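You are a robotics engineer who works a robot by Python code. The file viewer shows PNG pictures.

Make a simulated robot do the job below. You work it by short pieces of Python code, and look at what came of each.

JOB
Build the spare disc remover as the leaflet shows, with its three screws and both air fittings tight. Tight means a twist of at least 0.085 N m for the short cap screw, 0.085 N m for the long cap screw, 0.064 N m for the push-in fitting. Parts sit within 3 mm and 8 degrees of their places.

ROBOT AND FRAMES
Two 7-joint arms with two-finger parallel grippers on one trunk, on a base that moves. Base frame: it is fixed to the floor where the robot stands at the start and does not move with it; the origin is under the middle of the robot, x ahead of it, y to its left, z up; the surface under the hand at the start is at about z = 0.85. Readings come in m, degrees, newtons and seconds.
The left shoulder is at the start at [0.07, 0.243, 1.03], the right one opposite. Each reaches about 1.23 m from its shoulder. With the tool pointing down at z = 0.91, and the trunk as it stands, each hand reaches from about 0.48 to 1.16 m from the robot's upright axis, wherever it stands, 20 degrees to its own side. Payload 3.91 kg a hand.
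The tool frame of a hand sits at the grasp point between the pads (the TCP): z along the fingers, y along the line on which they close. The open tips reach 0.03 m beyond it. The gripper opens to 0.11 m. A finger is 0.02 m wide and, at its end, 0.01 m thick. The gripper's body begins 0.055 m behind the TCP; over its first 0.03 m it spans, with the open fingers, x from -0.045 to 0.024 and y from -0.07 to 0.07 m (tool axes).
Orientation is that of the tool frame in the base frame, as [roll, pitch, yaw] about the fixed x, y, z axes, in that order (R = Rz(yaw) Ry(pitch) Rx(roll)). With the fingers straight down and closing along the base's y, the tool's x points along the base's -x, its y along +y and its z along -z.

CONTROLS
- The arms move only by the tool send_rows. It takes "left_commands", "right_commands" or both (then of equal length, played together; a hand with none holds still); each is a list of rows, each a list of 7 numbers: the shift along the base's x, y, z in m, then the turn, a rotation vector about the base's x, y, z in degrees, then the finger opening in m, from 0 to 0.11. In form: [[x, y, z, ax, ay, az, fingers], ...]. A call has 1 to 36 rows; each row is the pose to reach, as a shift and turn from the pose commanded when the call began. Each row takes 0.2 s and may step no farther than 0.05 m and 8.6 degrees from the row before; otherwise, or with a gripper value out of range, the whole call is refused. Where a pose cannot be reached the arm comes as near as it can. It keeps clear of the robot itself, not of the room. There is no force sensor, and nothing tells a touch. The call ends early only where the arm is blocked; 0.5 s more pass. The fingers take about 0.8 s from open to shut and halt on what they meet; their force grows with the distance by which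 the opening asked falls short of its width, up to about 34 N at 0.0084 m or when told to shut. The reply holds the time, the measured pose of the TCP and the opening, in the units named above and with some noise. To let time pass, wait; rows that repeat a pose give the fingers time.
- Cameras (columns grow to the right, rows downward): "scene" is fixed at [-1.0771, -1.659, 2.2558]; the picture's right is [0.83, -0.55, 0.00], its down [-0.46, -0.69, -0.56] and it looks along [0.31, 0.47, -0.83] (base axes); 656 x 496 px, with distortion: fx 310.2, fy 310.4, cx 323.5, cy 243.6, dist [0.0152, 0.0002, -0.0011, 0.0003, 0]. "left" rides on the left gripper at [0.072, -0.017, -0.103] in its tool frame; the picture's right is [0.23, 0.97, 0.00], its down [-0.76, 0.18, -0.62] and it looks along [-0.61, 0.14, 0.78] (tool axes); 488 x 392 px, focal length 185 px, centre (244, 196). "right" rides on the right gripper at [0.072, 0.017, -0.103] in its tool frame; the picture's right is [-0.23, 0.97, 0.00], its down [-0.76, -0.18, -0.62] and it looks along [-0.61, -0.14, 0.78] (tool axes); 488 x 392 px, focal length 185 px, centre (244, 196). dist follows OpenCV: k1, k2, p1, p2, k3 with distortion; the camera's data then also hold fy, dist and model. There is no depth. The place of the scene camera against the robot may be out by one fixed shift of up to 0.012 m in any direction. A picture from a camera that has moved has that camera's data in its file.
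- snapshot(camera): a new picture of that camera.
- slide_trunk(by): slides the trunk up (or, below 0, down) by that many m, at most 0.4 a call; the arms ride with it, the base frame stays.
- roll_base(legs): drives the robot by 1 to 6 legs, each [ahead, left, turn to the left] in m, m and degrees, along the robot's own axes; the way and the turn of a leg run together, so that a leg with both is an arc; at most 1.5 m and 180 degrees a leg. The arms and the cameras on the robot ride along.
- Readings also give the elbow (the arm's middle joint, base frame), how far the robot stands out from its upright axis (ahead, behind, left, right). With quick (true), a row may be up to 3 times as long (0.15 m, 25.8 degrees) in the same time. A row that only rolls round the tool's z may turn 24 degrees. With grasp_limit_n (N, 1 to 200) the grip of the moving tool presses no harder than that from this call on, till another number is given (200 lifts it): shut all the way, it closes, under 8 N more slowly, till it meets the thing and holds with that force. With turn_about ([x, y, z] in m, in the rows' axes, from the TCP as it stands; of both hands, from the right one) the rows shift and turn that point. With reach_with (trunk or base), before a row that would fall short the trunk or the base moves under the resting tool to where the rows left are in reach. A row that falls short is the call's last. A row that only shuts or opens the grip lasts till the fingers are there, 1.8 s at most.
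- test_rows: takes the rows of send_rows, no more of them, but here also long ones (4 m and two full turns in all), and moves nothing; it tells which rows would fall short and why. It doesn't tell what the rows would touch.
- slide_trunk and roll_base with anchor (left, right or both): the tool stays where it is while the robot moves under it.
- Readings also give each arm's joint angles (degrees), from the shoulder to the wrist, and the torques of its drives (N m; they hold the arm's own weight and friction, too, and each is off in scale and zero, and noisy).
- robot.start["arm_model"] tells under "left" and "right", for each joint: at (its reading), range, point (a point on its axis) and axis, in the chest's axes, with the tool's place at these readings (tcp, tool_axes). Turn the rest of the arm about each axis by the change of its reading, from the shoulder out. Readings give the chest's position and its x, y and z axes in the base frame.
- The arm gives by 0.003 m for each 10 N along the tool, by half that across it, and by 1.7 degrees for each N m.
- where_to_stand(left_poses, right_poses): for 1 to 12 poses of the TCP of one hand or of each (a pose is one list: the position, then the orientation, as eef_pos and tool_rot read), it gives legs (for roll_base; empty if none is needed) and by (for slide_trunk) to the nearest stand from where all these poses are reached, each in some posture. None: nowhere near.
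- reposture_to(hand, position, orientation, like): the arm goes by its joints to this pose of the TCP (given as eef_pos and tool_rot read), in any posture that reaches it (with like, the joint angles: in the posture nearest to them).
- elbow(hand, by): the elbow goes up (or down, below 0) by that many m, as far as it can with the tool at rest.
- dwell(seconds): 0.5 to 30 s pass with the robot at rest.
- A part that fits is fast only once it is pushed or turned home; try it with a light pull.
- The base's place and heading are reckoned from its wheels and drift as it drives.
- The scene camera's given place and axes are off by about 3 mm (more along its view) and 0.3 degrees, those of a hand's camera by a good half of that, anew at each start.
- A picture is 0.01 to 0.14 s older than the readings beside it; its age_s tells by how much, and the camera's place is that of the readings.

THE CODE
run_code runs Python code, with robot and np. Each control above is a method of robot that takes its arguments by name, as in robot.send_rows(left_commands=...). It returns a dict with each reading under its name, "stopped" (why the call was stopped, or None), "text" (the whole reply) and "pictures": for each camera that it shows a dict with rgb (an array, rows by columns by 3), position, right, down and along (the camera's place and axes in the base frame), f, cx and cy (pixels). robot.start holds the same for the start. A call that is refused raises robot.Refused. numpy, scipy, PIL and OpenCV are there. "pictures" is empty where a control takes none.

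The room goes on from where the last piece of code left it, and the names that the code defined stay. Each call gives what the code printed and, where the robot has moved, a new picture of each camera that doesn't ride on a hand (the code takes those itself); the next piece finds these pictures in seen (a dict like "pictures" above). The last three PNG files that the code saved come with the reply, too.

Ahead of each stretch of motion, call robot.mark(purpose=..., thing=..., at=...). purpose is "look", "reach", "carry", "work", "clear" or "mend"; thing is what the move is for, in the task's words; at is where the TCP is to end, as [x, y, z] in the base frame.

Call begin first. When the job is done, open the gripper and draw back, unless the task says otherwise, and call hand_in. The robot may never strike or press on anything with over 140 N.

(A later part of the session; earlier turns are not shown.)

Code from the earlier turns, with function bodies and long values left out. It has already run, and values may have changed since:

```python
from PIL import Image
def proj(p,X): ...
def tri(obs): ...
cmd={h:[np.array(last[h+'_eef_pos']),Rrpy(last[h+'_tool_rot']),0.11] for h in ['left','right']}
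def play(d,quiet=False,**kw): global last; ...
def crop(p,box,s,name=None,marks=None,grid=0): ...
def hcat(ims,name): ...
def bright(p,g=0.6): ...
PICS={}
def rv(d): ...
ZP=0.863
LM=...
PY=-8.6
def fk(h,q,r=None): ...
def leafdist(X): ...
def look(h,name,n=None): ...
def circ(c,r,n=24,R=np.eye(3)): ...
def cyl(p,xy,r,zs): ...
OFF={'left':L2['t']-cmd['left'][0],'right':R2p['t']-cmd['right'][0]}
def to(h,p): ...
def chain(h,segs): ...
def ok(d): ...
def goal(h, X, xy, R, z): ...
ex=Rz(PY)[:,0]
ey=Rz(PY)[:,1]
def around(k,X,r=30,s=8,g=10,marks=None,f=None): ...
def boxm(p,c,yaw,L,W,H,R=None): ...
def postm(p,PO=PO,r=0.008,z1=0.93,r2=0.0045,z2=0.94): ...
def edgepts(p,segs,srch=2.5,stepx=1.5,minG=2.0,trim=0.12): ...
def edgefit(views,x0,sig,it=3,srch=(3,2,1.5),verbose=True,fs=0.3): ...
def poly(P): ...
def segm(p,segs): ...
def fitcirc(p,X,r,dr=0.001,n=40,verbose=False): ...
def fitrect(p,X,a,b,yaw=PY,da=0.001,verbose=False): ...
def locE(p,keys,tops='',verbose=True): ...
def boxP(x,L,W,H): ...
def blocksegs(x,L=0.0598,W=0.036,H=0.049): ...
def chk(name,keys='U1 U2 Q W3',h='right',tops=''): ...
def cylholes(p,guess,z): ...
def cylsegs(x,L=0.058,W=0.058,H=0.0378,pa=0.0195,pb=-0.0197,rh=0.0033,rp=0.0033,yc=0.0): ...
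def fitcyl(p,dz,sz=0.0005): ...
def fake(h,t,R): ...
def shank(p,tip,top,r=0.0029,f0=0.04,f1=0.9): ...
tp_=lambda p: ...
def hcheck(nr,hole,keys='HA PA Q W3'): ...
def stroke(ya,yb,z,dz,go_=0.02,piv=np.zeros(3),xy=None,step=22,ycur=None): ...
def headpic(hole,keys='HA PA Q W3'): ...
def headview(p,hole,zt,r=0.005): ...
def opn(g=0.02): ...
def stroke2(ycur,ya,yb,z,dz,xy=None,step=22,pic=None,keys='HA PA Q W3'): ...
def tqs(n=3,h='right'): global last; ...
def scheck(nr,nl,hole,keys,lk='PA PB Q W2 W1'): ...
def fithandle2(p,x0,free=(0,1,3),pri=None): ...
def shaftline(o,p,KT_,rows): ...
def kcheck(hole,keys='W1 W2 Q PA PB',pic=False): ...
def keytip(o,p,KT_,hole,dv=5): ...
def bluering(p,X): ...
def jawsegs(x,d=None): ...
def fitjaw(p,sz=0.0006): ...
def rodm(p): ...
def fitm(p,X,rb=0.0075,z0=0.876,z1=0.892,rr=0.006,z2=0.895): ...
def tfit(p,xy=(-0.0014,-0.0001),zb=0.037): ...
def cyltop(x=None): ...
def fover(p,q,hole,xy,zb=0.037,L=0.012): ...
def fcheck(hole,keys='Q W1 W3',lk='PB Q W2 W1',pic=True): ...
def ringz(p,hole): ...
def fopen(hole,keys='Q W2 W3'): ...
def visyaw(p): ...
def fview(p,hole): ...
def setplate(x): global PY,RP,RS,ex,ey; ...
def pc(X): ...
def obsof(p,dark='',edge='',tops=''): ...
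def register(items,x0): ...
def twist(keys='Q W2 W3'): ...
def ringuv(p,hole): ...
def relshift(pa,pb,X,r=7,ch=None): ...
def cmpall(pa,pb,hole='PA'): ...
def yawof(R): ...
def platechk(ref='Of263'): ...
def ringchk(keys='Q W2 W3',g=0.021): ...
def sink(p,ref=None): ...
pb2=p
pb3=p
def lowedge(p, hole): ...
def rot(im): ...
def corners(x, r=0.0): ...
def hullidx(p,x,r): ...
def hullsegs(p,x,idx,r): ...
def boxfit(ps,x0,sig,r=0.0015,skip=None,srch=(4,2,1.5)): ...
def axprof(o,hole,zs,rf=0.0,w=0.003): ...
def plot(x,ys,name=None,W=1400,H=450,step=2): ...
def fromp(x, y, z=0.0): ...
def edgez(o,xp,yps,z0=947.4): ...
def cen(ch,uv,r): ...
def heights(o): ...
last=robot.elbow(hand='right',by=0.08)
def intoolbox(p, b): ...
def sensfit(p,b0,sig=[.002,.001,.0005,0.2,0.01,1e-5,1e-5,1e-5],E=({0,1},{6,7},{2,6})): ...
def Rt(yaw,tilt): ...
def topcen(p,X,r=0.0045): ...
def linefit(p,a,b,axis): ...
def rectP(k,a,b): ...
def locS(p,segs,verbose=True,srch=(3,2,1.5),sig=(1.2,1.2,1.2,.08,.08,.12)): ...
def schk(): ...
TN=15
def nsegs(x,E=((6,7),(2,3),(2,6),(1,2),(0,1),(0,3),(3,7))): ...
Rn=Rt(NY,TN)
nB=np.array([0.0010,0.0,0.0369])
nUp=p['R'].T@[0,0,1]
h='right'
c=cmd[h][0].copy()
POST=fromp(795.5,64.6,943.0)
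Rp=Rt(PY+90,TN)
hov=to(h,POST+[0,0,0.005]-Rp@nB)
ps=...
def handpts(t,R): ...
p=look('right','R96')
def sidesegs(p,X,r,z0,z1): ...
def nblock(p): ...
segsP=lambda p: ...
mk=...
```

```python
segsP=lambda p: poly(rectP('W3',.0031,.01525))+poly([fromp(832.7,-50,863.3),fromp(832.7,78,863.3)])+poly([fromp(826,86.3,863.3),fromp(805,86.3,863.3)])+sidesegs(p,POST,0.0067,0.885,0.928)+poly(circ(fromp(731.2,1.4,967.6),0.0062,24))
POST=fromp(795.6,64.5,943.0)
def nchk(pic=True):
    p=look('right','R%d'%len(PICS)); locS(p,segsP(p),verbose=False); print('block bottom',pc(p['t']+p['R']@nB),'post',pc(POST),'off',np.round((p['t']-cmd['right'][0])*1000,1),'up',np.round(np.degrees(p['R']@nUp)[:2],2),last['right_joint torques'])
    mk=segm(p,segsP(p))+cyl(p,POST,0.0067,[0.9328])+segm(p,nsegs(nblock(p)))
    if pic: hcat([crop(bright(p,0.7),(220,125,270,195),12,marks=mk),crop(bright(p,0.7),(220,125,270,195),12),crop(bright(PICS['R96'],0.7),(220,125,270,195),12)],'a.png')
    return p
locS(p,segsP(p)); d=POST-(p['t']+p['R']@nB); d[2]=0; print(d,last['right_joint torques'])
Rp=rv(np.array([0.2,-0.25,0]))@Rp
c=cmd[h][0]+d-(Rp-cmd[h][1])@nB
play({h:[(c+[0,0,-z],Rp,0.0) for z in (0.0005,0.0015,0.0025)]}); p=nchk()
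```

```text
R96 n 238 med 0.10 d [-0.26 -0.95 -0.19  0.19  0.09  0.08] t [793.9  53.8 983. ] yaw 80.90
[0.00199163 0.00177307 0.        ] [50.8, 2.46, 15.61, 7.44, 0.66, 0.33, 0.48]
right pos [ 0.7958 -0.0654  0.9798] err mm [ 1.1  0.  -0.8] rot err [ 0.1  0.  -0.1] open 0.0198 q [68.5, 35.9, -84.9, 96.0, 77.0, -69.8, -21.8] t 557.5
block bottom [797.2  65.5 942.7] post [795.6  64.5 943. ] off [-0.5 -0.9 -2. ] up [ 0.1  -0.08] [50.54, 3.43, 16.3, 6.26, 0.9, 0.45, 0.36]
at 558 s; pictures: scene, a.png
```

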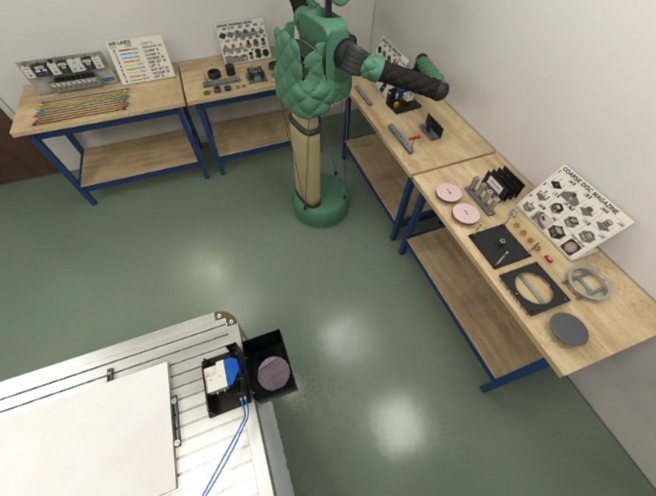

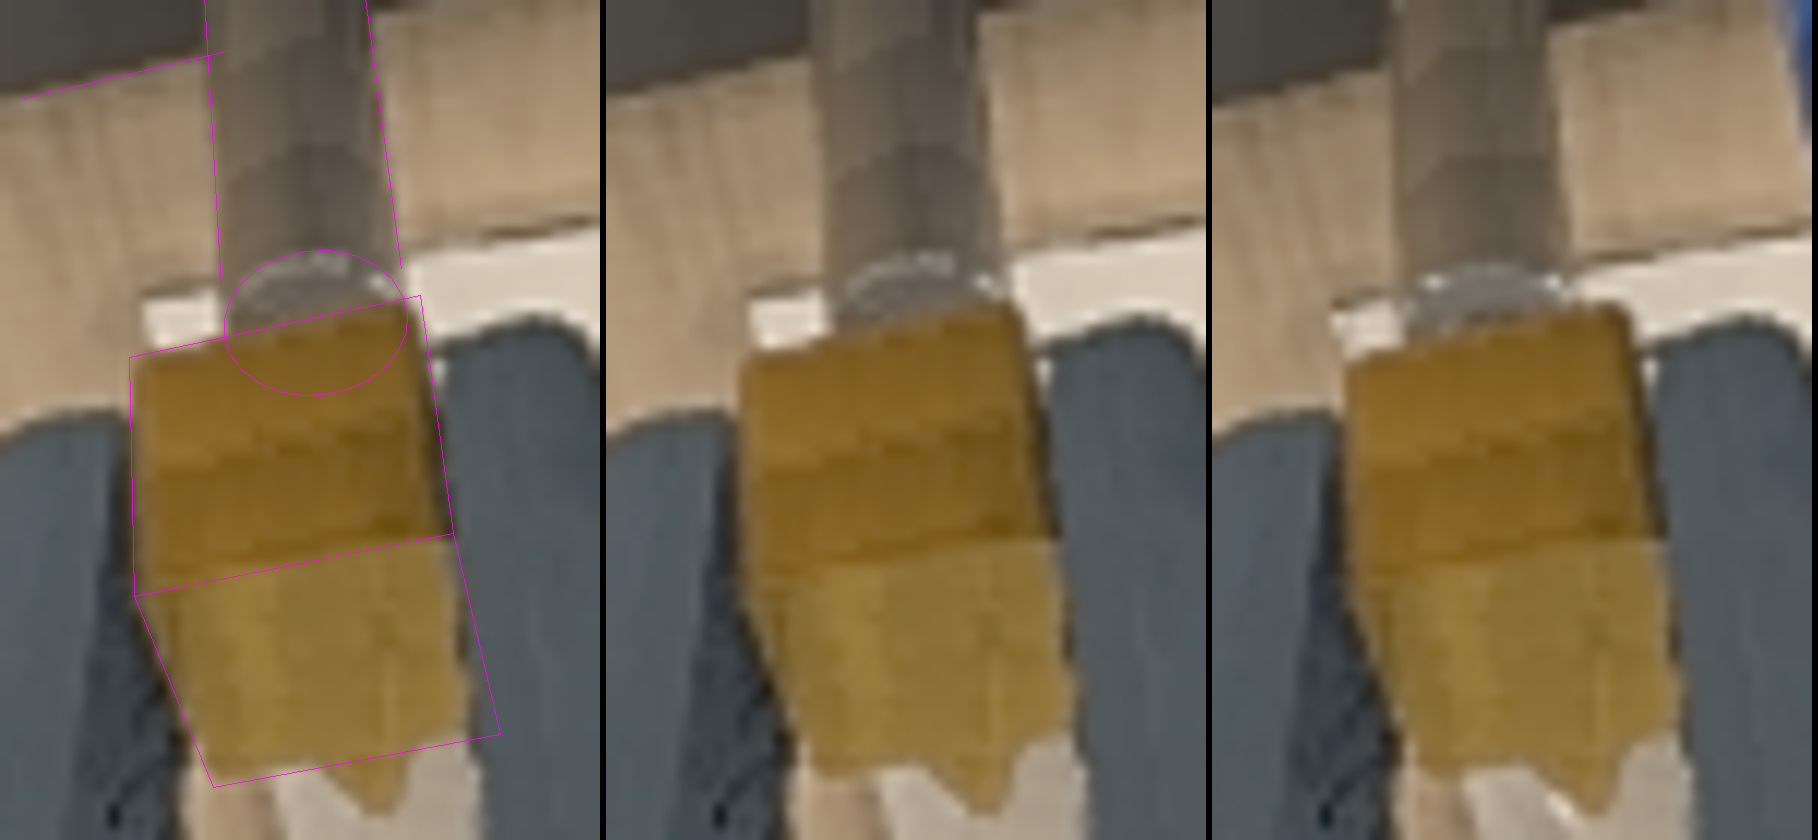

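```python
c=cmd[h][0]+ex*(-0.0012)+ey*(-0.0008)
play({h:[(c+[0,0,-z],Rp,0.0) for z in (-0.0003,0.0,0.001,0.002,0.003)]}); p=nchk()
```

```text
right pos [ 0.7926 -0.0651  0.9787] err mm [-0.8  0.9  1.1] rot err [ 0.2  0.1 -0.1] open 0.0198 q [68.3, 35.9, -84.8, 96.0, 77.1, -69.6, -22.0] t 558.7
block bottom [795.7  65.4 942.1] post [795.6  64.5 943. ] off [-0.5 -0.4  0.4] up [ 0.38 -0.46] [47.81, 7.0, 14.45, 4.73, -0.07, -0.01, 0.47]
at 559 s; pictures: scene, a.png
```

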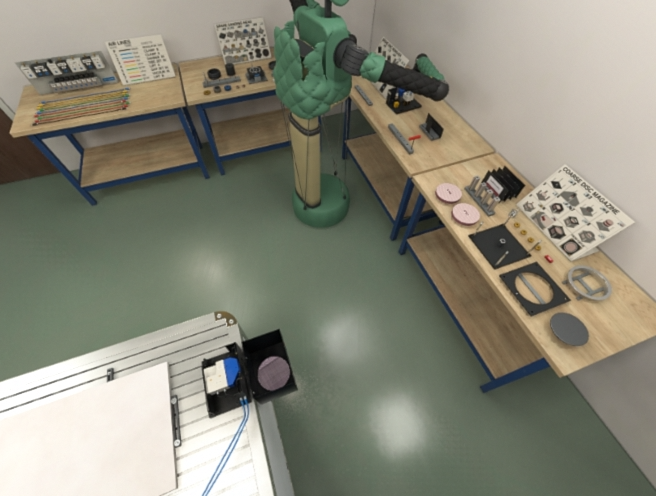

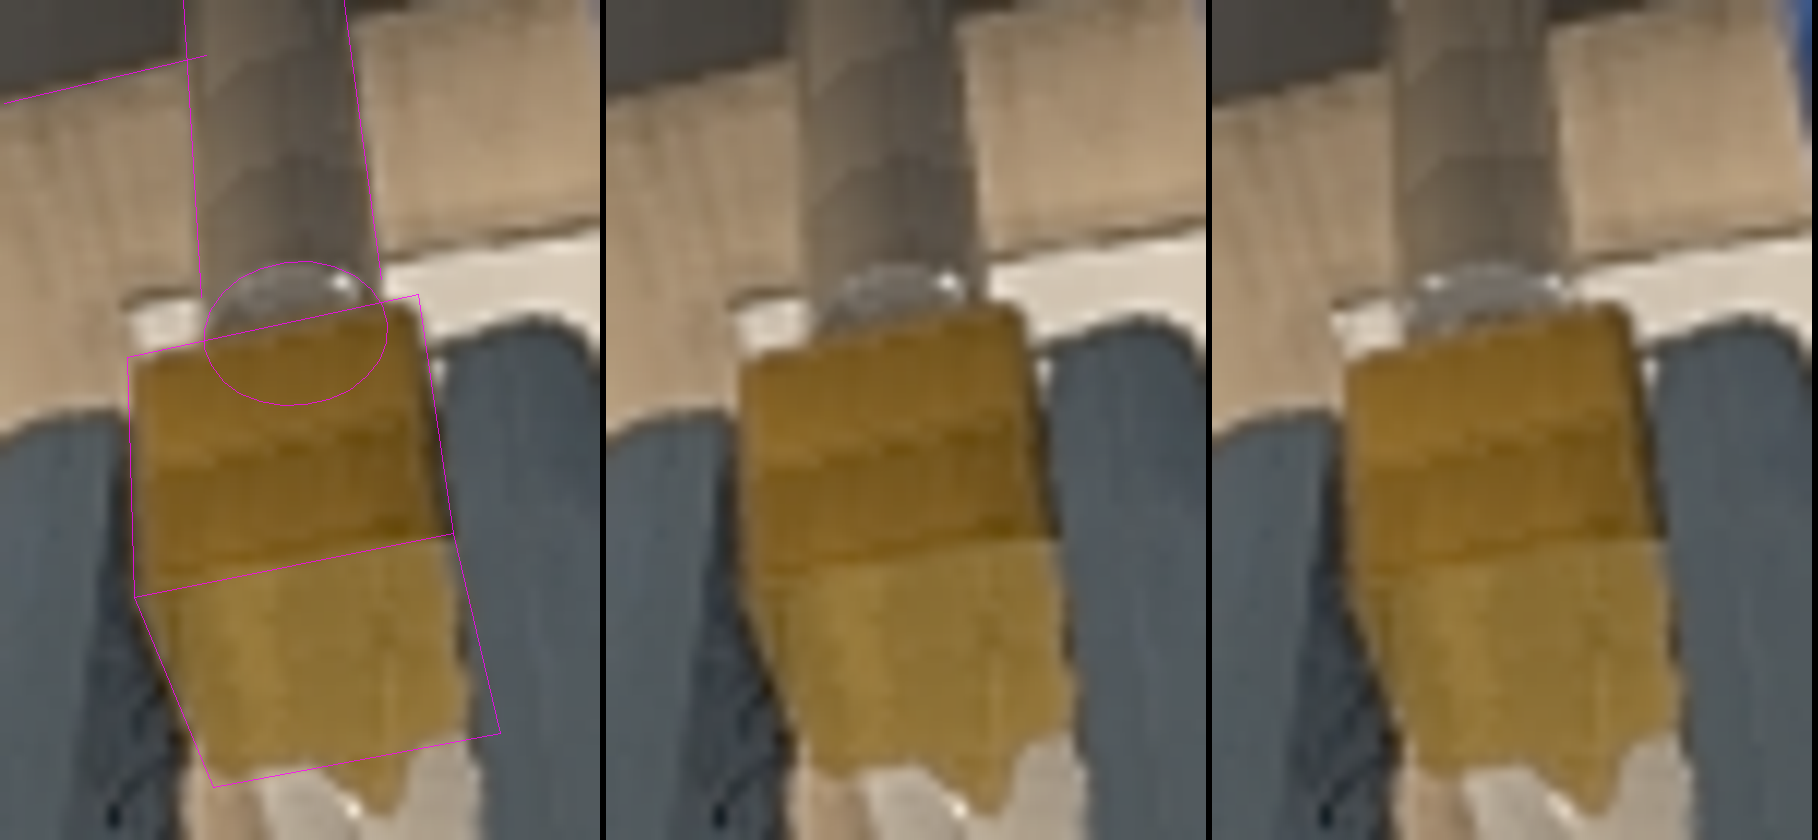

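```python
c=cmd[h][0].copy()
play({h:[(c+ey*(-0.0012*s)+[0,0,0.0003],Rp,0.0) for s in (0.35,0.7,1.0)]}); p=nchk()
```

```text
right pos [ 0.7923 -0.0652  0.9784] err mm [-0.9  2.   0.5] rot err [ 0.3 -0.  -0.1] open 0.0198 q [68.2, 36.0, -84.8, 96.2, 76.8, -69.4, -21.8] t 559.4
block bottom [795.5  65.2 941.9] post [795.6  64.5 943. ] off [-0.6  0.6 -0.2] up [ 0.16 -0.58] [47.33, 7.11, 14.39, 5.68, 0.35, -0.56, 0.56]
at 559 s; pictures: scene, a.png
```

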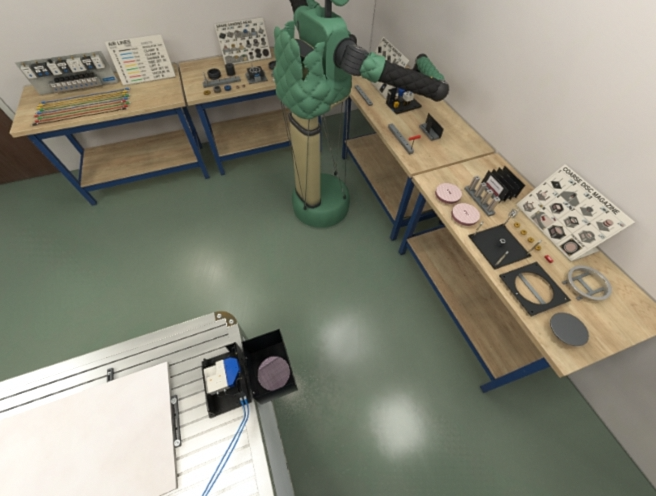

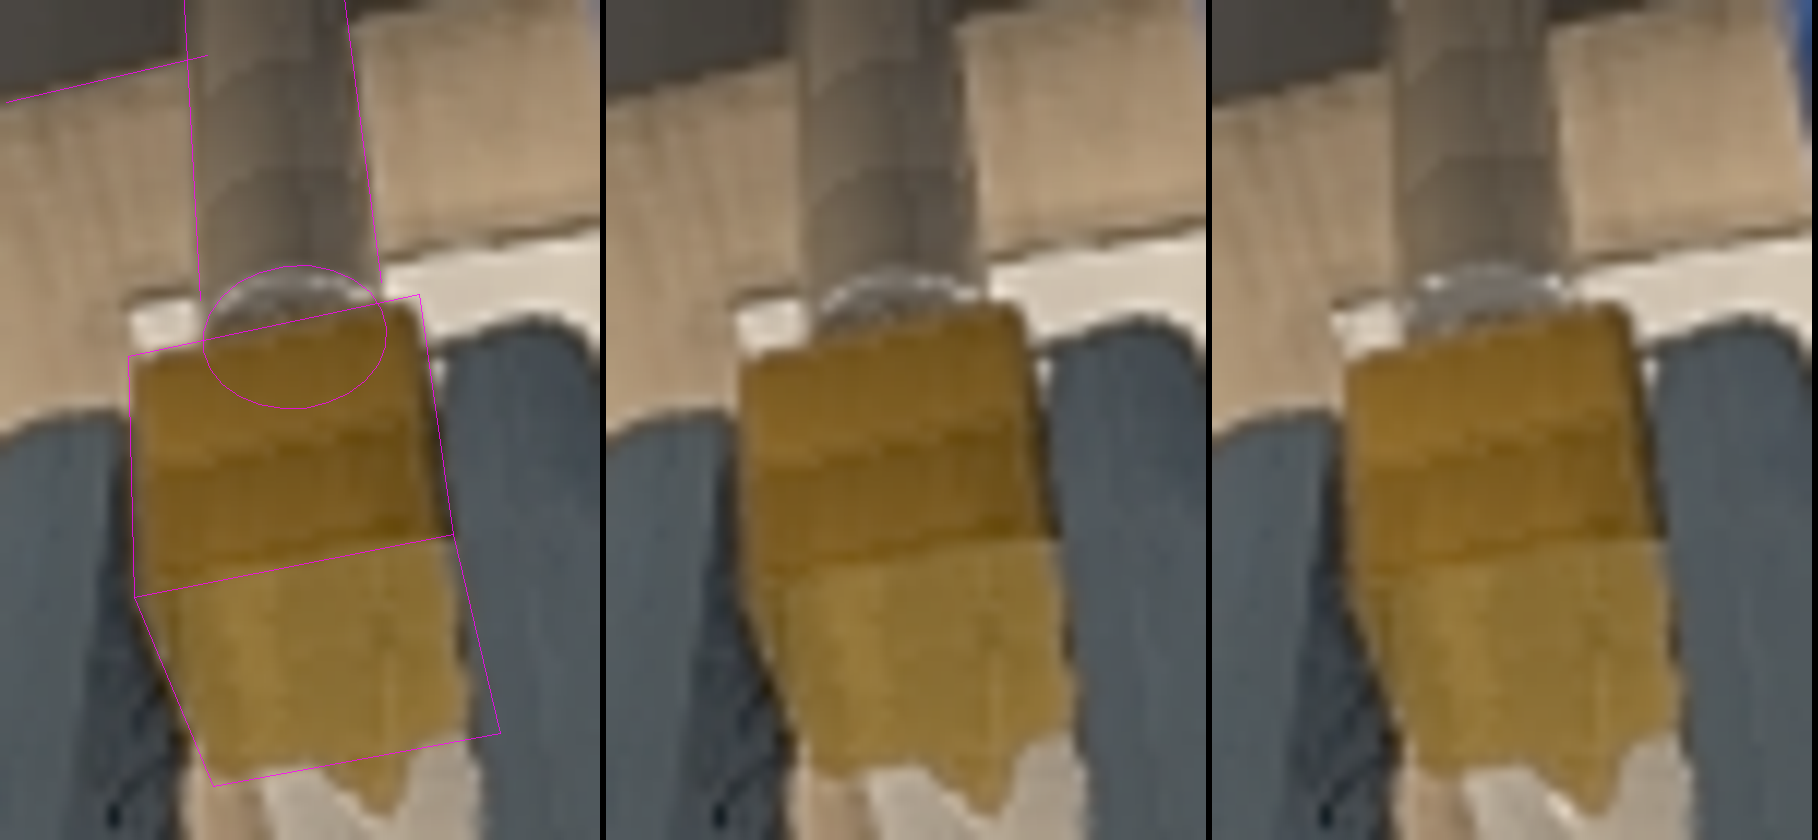

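```python
def jac(h,pt_tool):
    q=np.array(last[h+'_joint angles']); J=np.zeros((3,7)); pts,R=fk(h,q); X0=pts[7]+R@pt_tool
    for i in range(7):
        q2=q.copy(); q2[i]+=0.01; pts,R=fk(h,q2); J[:,i]=(pts[7]+R@pt_tool-X0)/np.radians(0.01)
    return J
def force(tq,tq0,pt,h='right'):
    J=jac(h,pt); w=1/np.array([1.0,1.5,1.0,1.0,0.2,0.15,0.1]); F=np.linalg.lstsq(-J.T*w[:,None],(np.array(tq)-tq0)*w,rcond=None)[0]; return np.round([F@ex,F@ey,F[2]],1)
t0=np.mean([[50.8, 2.46, 15.61, 7.44, 0.66, 0.33, 0.48],[50.54, 3.43, 16.3, 6.26, 0.9, 0.45, 0.36]],0)
print(np.round(jac('right',nB),2))
print('force on block (plate axes)',force([47.81, 7.0, 14.45, 4.73, -0.07, -0.01, 0.47],t0,nB),force(last['right_joint torques'],t0,nB))
```

```text
[[ 0.45  0.17  0.32 -0.43 -0.18  0.11 -0.  ]
 [ 0.   -0.83  0.12  0.36  0.11  0.19  0.  ]
 [ 0.72 -0.06  0.56  0.17  0.02  0.06 -0.  ]]
force on block (plate axes) [-2.9  2.   4.7] [-0.1  3.9  3.2]
at 559 s; pictures: none, as the robot has not moved
```

```python
c=cmd[h][0]+ey*0.0012
play({h:[(c+[0,0,-z],Rp,0.0) for z in (0.0003,0.0015,0.003,0.004)]}); p=nchk(); print(force(last['right_joint torques'],t0,nB))
```

```text
right pos [ 0.794  -0.0651  0.9756] err mm [0.6 0.9 1.7] rot err [ 0.3 -0.1 -0.1] open 0.0198 q [68.0, 36.0, -84.7, 96.0, 76.7, -69.2, -21.9] t 560.5
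block bottom [795.5  66.1 938.7] post [795.6  64.5 943. ] off [-0.8  0.4  0.6] up [-0.03 -0.43] [44.85, 7.08, 13.0, 6.18, 0.19, -0.73, 0.45]
[-0.1  3.8  6.2]
at 561 s; pictures: scene, a.png
```

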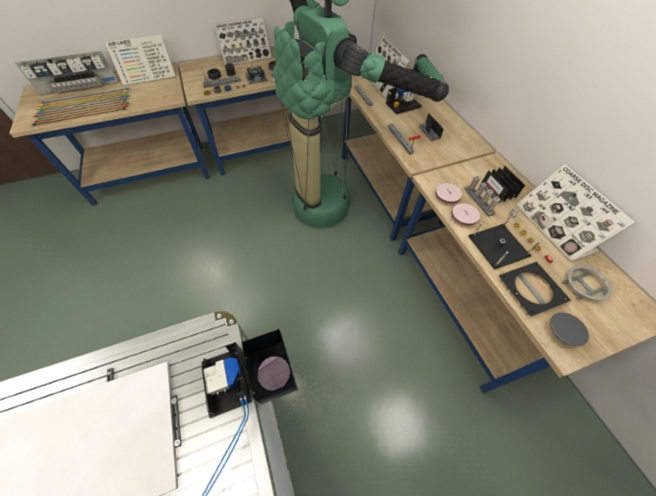

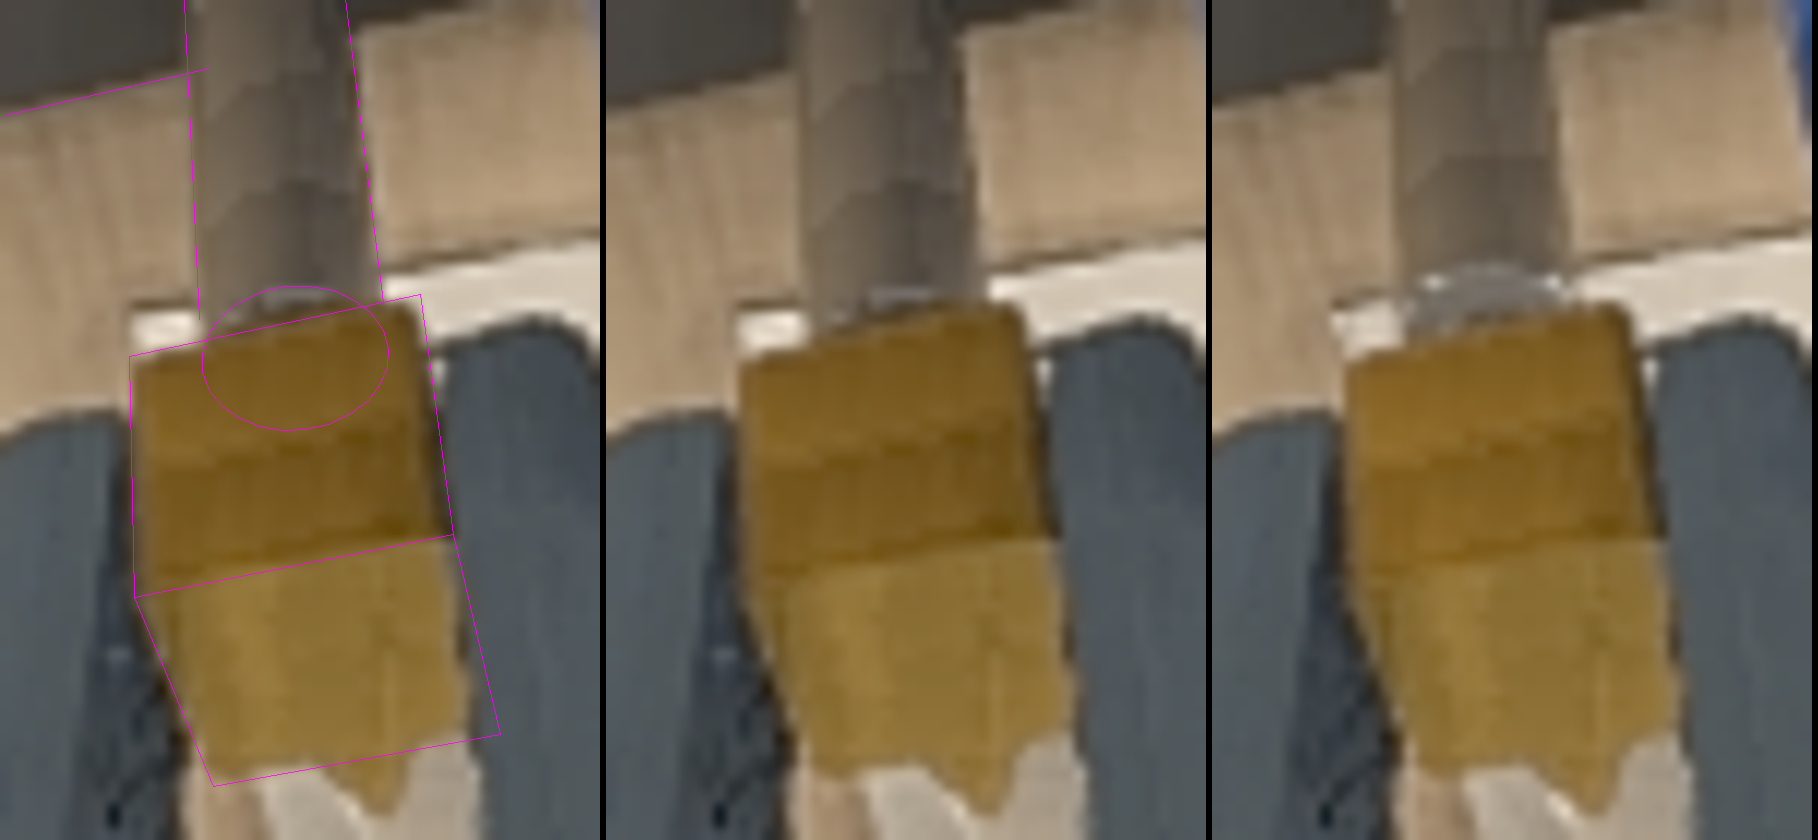

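```python
c=cmd[h][0]+ey*0.0009
robot.mark(purpose='work',thing='brass nozzle block',at=[float(c[0]),float(c[1]),0.969])
play({h:[(c+[0,0,-z],Rp,0.0) for z in (0.001,0.003,0.005,0.007,0.009,0.0105)]}); p=nchk(); print(force(last['right_joint torques'],t0,nB))
```

```text
right pos [ 0.7939 -0.0645  0.9689] err mm [0.3 0.6 5.5] rot err [ 0.1 -0.1 -0.3] open 0.0198 q [67.6, 35.7, -84.8, 95.5, 76.4, -69.0, -22.1] t 561.9
block bottom [795.6  66.3 932.5] post [795.6  64.5 943. ] off [-0.8 -0.3  5. ] up [-0.   -0.32] [36.83, 4.5, 5.89, 4.7, 0.43, -0.76, 0.38]
[ 0.5  0.4 18.3]
at 562 s; pictures: scene, a.png
```

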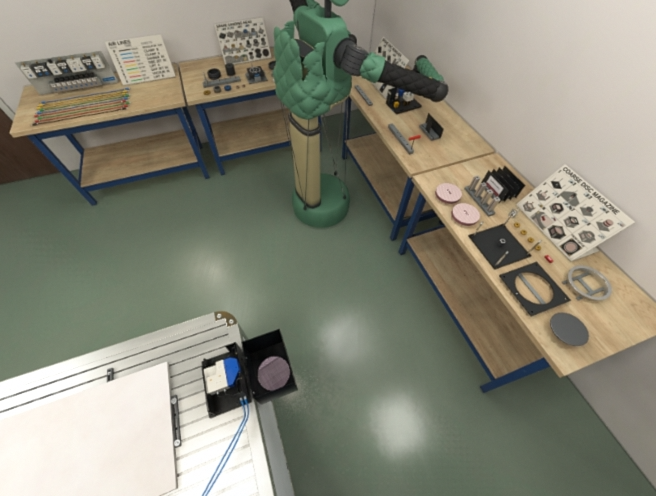

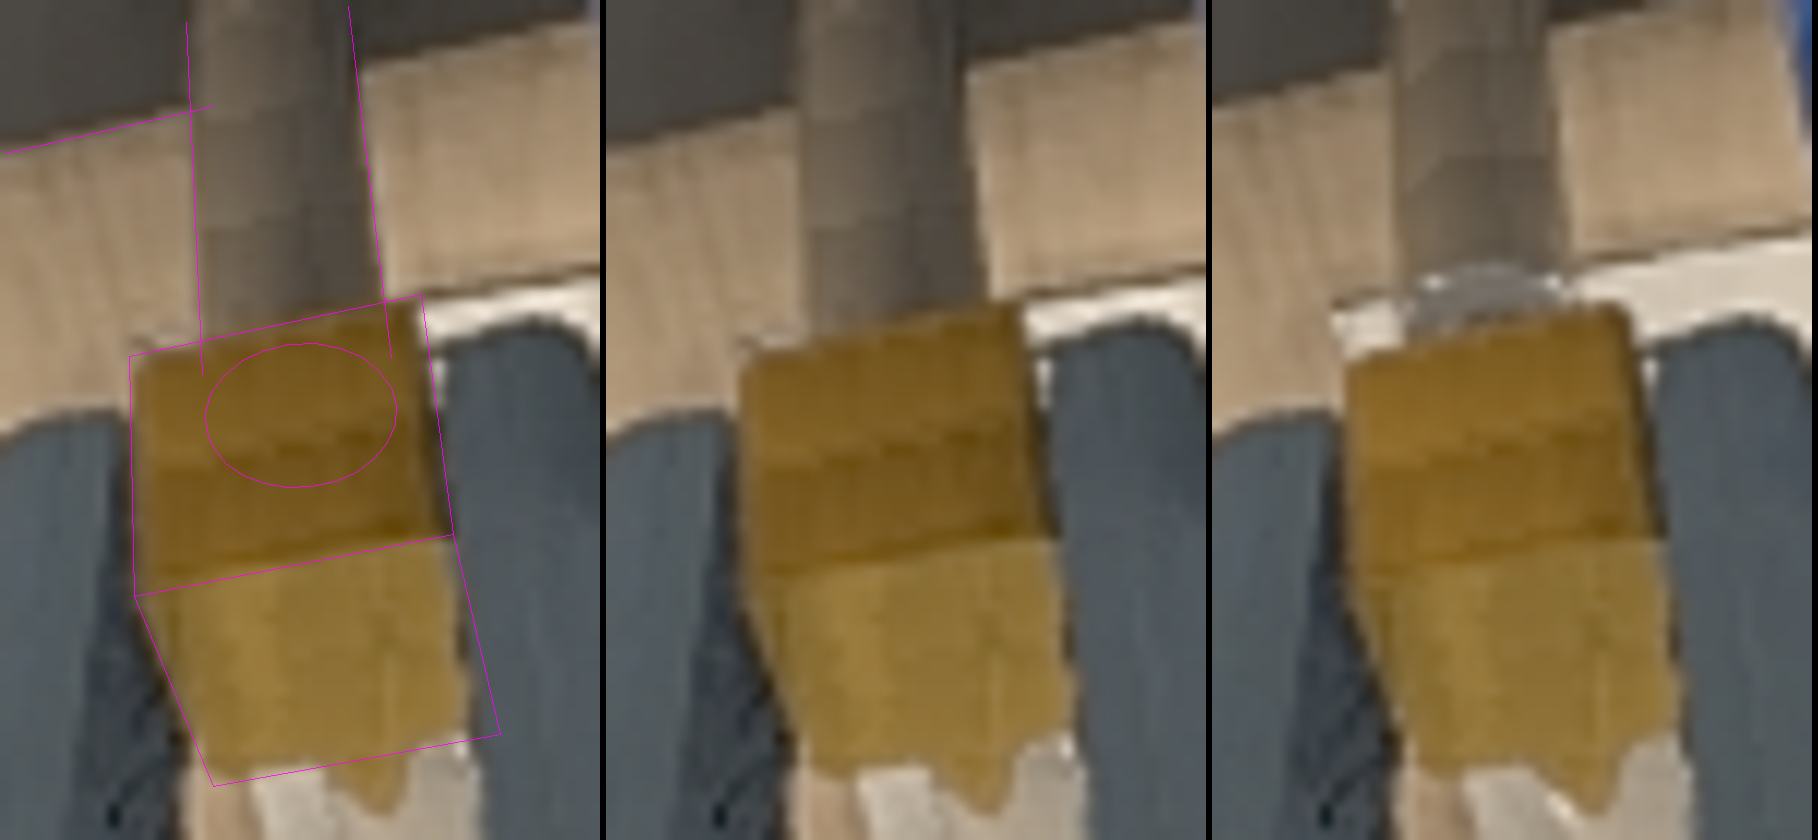

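```python
Wn=np.array([0.61,-0.466,0.91]); Wl=np.array([0.656,-0.477,0.90]); good=[]
for k,p_ in PICS.items():
    d=Wn-p_['position']
    if d@p_['along']>0:
        u,v=proj(p_,Wn)
        if 20<u<468 and 10<v<(235-0.14*(u-100) if p_['h']=='right' else 200+0.13*(u-100)): good.append((round(float(np.linalg.norm(d)),3),k,int(u),int(v),np.round(p_['position'],2).tolist()))
for g in sorted(good)[:40]: print(g)
```

```text
(0.266, 'R86', 24, 237, [0.37, -0.48, 1.02])
(0.277, 'R85', 46, 220, [0.37, -0.48, 1.04])
(0.29, 'R62', 37, 163, [0.38, -0.44, 1.08])
(0.295, 'R61', 45, 157, [0.38, -0.43, 1.09])
(0.328, 'R11', 158, 72, [0.49, -0.45, 1.22])
(0.348, 'R0', 276, 12, [0.64, -0.52, 1.25])
(0.369, 'R12', 152, 160, [0.4, -0.55, 1.2])
(0.437, 'R1', 126, 204, [0.43, -0.18, 1.19])
(0.478, 'Rq209', 69, 187, [0.64, -0.08, 1.19])
(0.49, 'Rq210', 111, 218, [0.66, -0.07, 1.19])
(0.49, 'Rq211', 111, 218, [0.66, -0.07, 1.19])
(0.495, 'Rq212', 107, 209, [0.66, -0.07, 1.2])
at 562 s; pictures: none, as the robot has not moved
```

```python
hcat([crop(bright(PICS['R11'],0.6),(60,0,290,170),4,grid=20),crop(bright(PICS['R12'],0.6),(60,80,290,250),4,grid=20)],'a.png')
hcat([crop(bright(PICS['R85'],0.6),(0,105,150,305),4,grid=20),crop(bright(PICS['R61'],0.6),(0,50,150,250),4,grid=20),crop(bright(PICS['R0'],0.6),(160,0,340,120),4,grid=20)],'b.png')
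hcat([crop(bright(PICS['R90'],0.5),(0,195,110,310),7,grid=20),crop(bright(PICS['R1'],0.6),(50,140,190,270),7,grid=20)],'c.png')
```

```text
at 562 s; pictures: a.png, b.png, c.png
```

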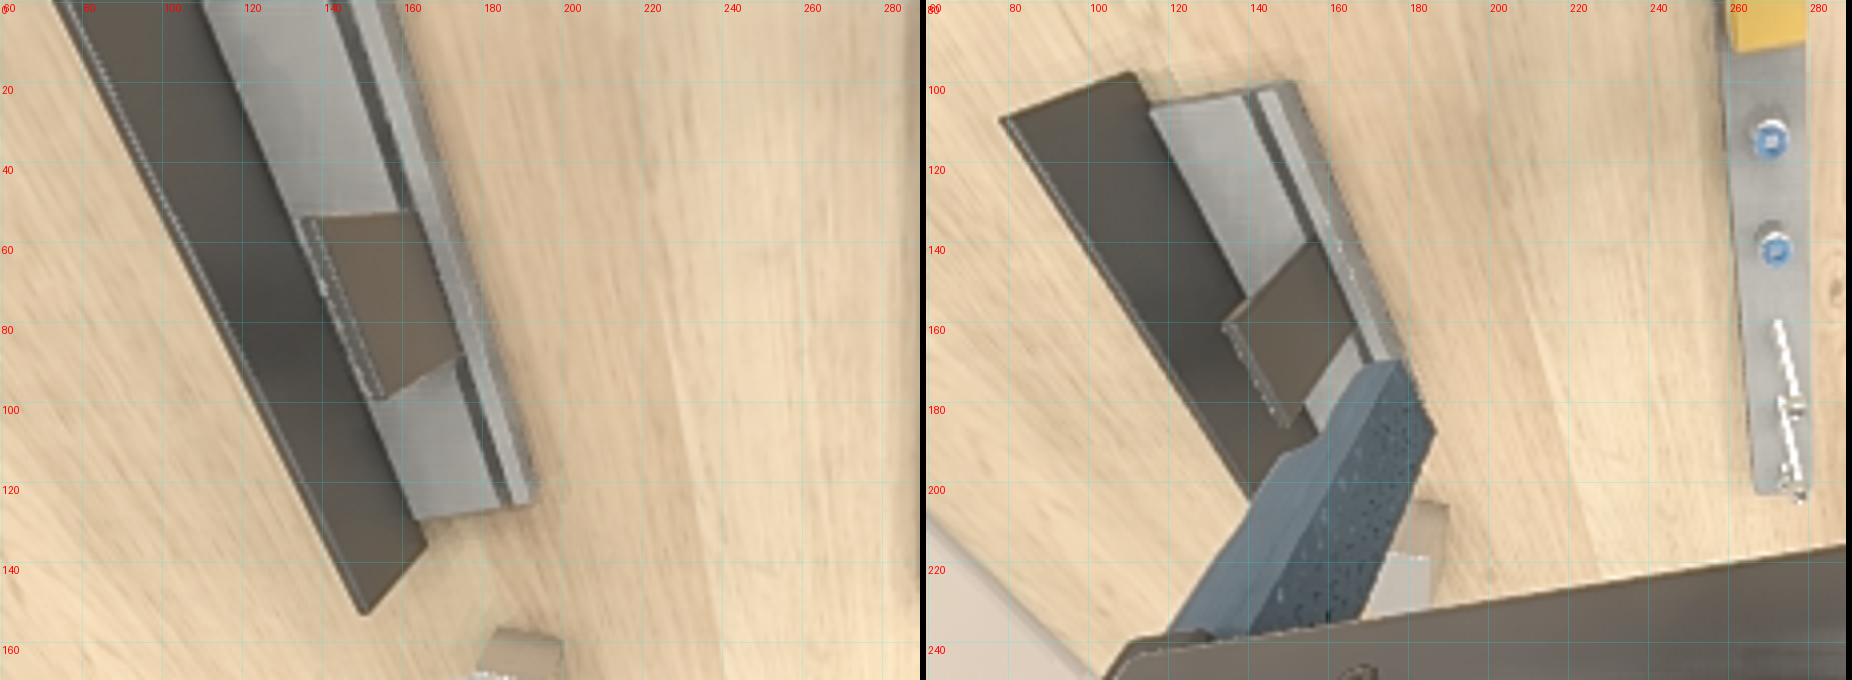

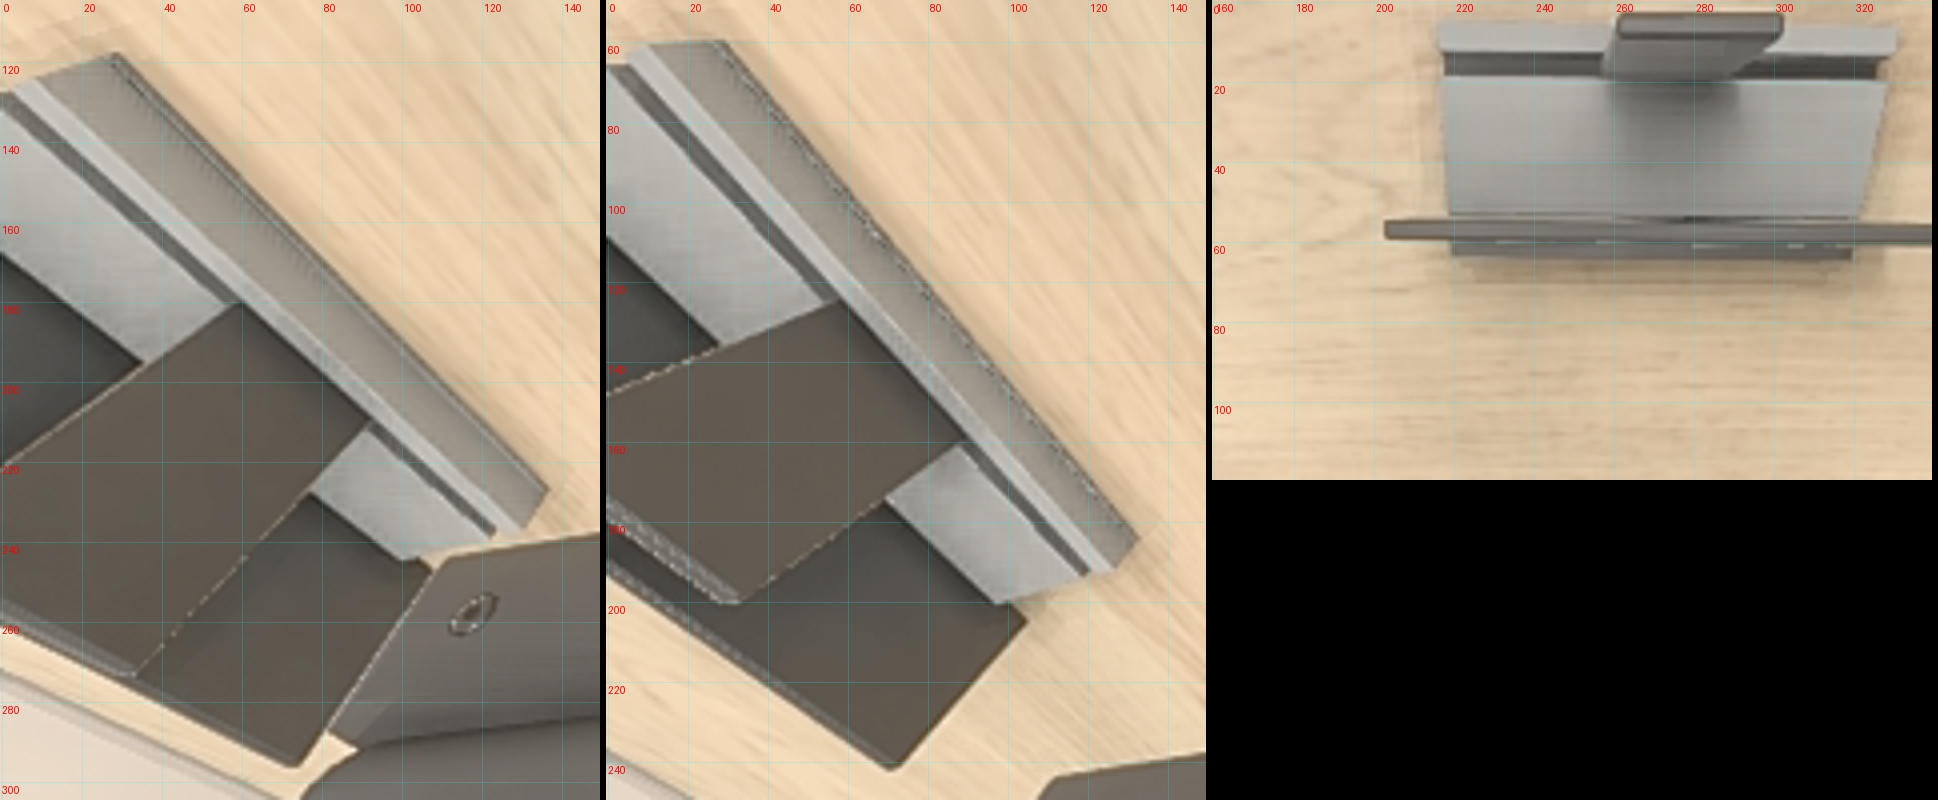

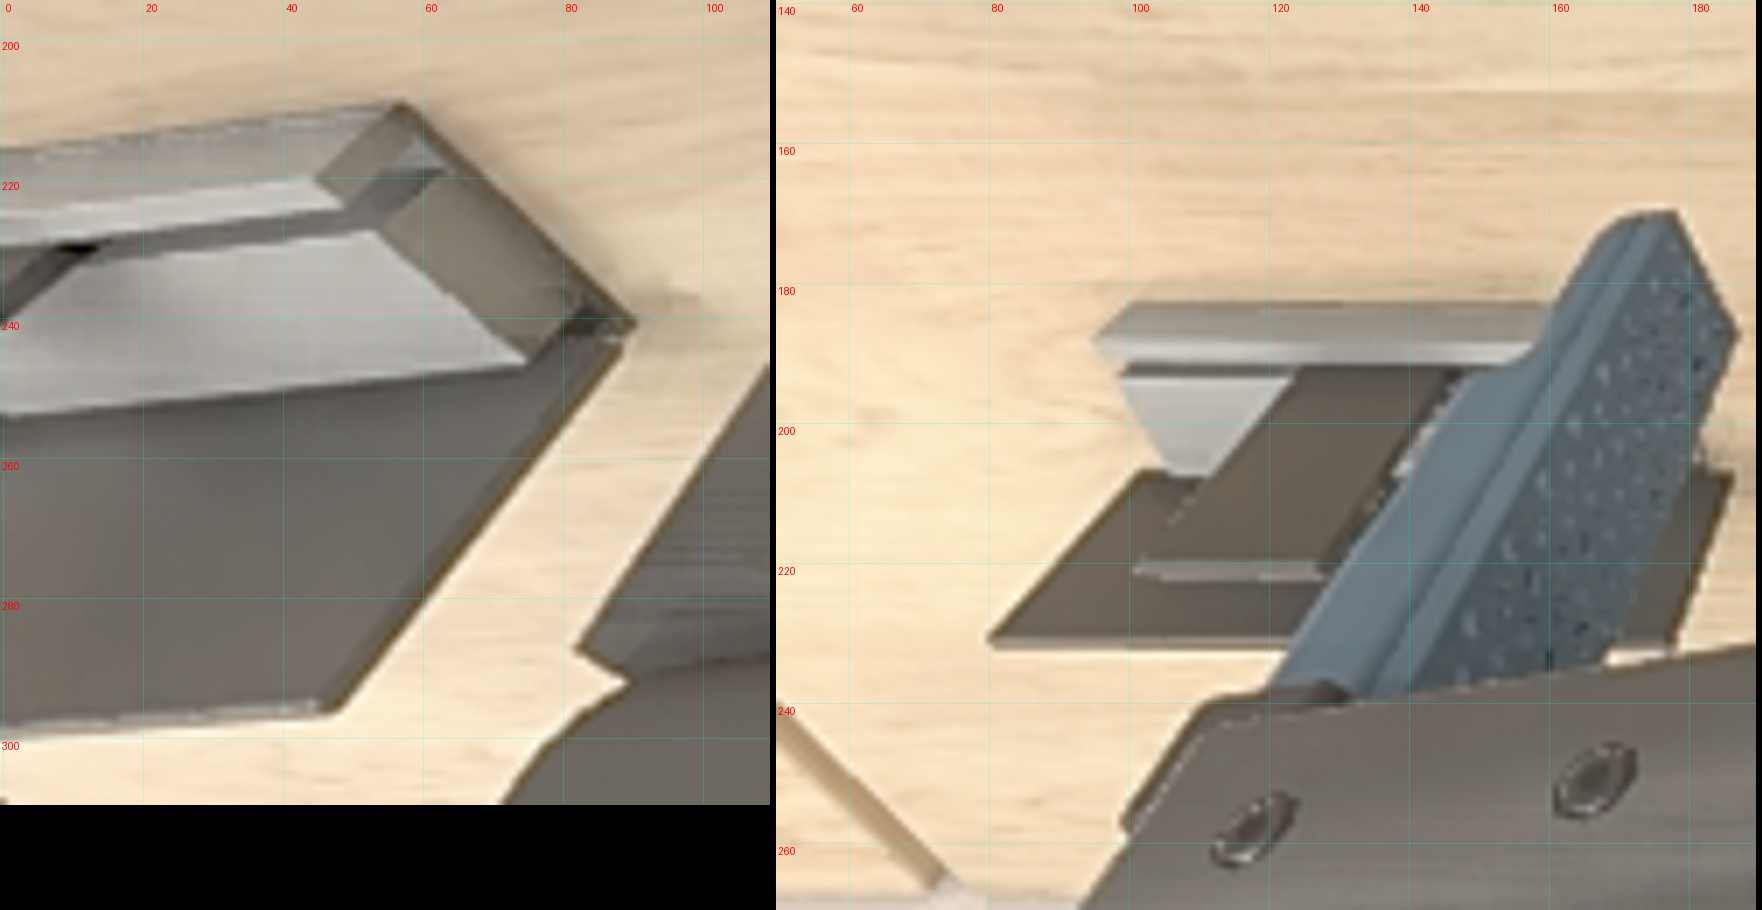

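```python
P=PICS
def T(obs): X,e=tri([(P[n],u,v) for n,u,v in obs]); print(np.round(X*1000,1),e); return X
print('narrow top +y end'); n1=T([('R11',154,99.5),('R12',149,186),('R61',32,200),('R85',33,273.5),('R0',260.5,6)])
print('narrow top -y end'); n2=T([('R11',136.5,54),('R12',134,161),('R0',302,6),('R1',100.5,221.3)])
print('narrow rack level +y'); T([('R11',175,87.5),('R12',166.5,162),('R61',88,160.5),('R85',92,211)])
print('narrow rack level -y'); T([('R11',163,52.3),('R12',157,139),('R61',57.5,124),('R85',59.5,179.5),('R1',124,192)])
print('long top +y'); l1=T([('R11',150.3,152.5),('R61',71,241.5),('R85',73,296),('R0',202.3,56.7),('R90',46.5,295.5),('R1',177,232)])
print('long top -y'); l2=T([('R12',78.5,109),('R1',80,231)])
print('long bottom +y'); T([('R11',166,135.5),('R61',104.5,204.7),('R1',186,207),('R90',88.5,243.5)])
print('long bottom -y'); T([('R12',110.5,97),('R1',101,206.5)])
print((n1+n2)/2,np.linalg.norm(n1-n2),np.degrees(np.arctan2(*(n1-n2)[1::-1])),(l1+l2)/2,np.linalg.norm(l1-l2),np.degrees(np.arctan2(*(l1-l2)[1::-1])))
```

```text
narrow top +y end
[ 608.  -452.4  959.1] [array([ -1. , -10.7]), array([-1.6, -4.5]), array([-15.2,  -7.2]), array([-15.7,  -2.1]), array([34.1, -7.3])]
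narrow top -y end
[ 604.4 -475.2  963.9] [array([ 4.2, 12.6]), array([3.9, 9.9]), array([-27.9,  -6. ]), array([3.9, 2.5])]
narrow rack level +y
[ 613.1 -441.6  872.7] [array([0.1, 0.5]), array([ 0., -0.]), array([ 0.2, -0.9]), array([-0.5,  0.5])]
narrow rack level -y
[ 602.5 -487.6  870. ] [array([ 0.4, -0.8]), array([-0.3, -0.2]), array([-0.3, -0.1]), array([-0.1,  1. ]), array([ 0.5, -0.1])]
long top +y
[ 662.1 -418.3  950.8] [array([-10.4, -23.2]), array([-34. , -13.3]), array([-34.6,  -4. ]), array([120.3,  -6.2]), array([-47.3,  11.3]), array([-23.4,   2.2])]
long top -y
[ 633.  -572.9  937.7] [array([ 0.2, -0.1]), array([0. , 0.1])]
long bottom +y
[ 679.  -380.2  863.6] [array([ 0.2, -0. ]), array([-0.3, -0.1]), array([0.2, 0.3]), array([-0.2, -0.3])]
long bottom -y
[ 630.8 -572.7  865.1] [array([ 0., -0.]), array([0., 0.])]
[ 0.60620551 -0.46379973  0.96151651] 0.023499132496968556 80.893555316847 [ 0.64753343 -0.49557637  0.94427239] 0.15788634091831955 79.33292542502686
at 562 s; pictures: none, as the robot has not moved
```

```python
n1=T([('R11',154,99.5),('R12',149,186),('R61',32,200),('R85',33,273.5),('R0',302,6)])
n2=T([('R11',136.5,54),('R12',134,161),('R0',260.5,6),('R1',100.5,221.3)])
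l1=T([('R11',150.3,152.5),('R61',71,241.5),('R85',73,296),('R90',46.5,295.5),('R1',177,232)])
l2=T([('R12',78.5,109),('R1',80,231),('R0',202.3,56.7)])
print((n1+n2)/2,np.linalg.norm(n1-n2),np.degrees(np.arctan2(*(n1-n2)[1::-1])),(l1+l2)/2,np.linalg.norm(l1-l2),np.degrees(np.arctan2(*(l1-l2)[1::-1])))
def wmodel(p,x,E,r=0.0003): 
    Pn=corners(x); return [(Pn[i],Pn[j]) for i,j in E]
xw=np.r_[(n1+n2)/2,76.5,0,0,0.048,0.0055,0.09]; xl=np.r_[(l1+l2)/2,76.5,0,0,0.198,0.0055,0.077]
ALL=[(0,1),(1,2),(2,3),(3,0),(4,5),(5,6),(6,7),(7,4),(0,4),(1,5),(2,6),(3,7)]
mk=lambda q:segm(q,wmodel(q,xw,ALL))+segm(q,wmodel(q,xl,ALL))
hcat([crop(bright(P['R11'],0.6),(90,30,200,165),6,marks=mk(P['R11'])),crop(bright(P['R61'],0.6),(0,110,120,250),6,marks=mk(P['R61'])),crop(bright(P['R0'],0.6),(240,0,320,70),7,marks=mk(P['R0']))],'a.png')
```

```text
[ 616.  -442.1  953.7] [array([ 0.8, -0.3]), array([ 0. , -0.1]), array([-1.1, -0.1]), array([-0.8, -0.3]), array([1.1, 0.6])]
[ 604.5 -488.5  955.3] [array([-0.8, -1.5]), array([ 0.2, -0.2]), array([ 0.9, -0.4]), array([0.4, 0.2])]
[ 679.6 -380.8  937.9] [array([ 0.5, -0.3]), array([-0.7,  0.1]), array([-0.1,  0.3]), array([0.4, 0. ]), array([ 0.1, -0. ])]
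[ 632.9 -573.2  937.7] [array([ 0. , -0.3]), array([-0.2,  0.1]), array([0.4, 0.1])]
[ 0.6102461  -0.4652788   0.95448227] 0.04778996674140783 76.12877437646766 [ 0.65624604 -0.47702479  0.93782515] 0.19794526508614624 76.35002618684145
at 562 s; pictures: a.png
```

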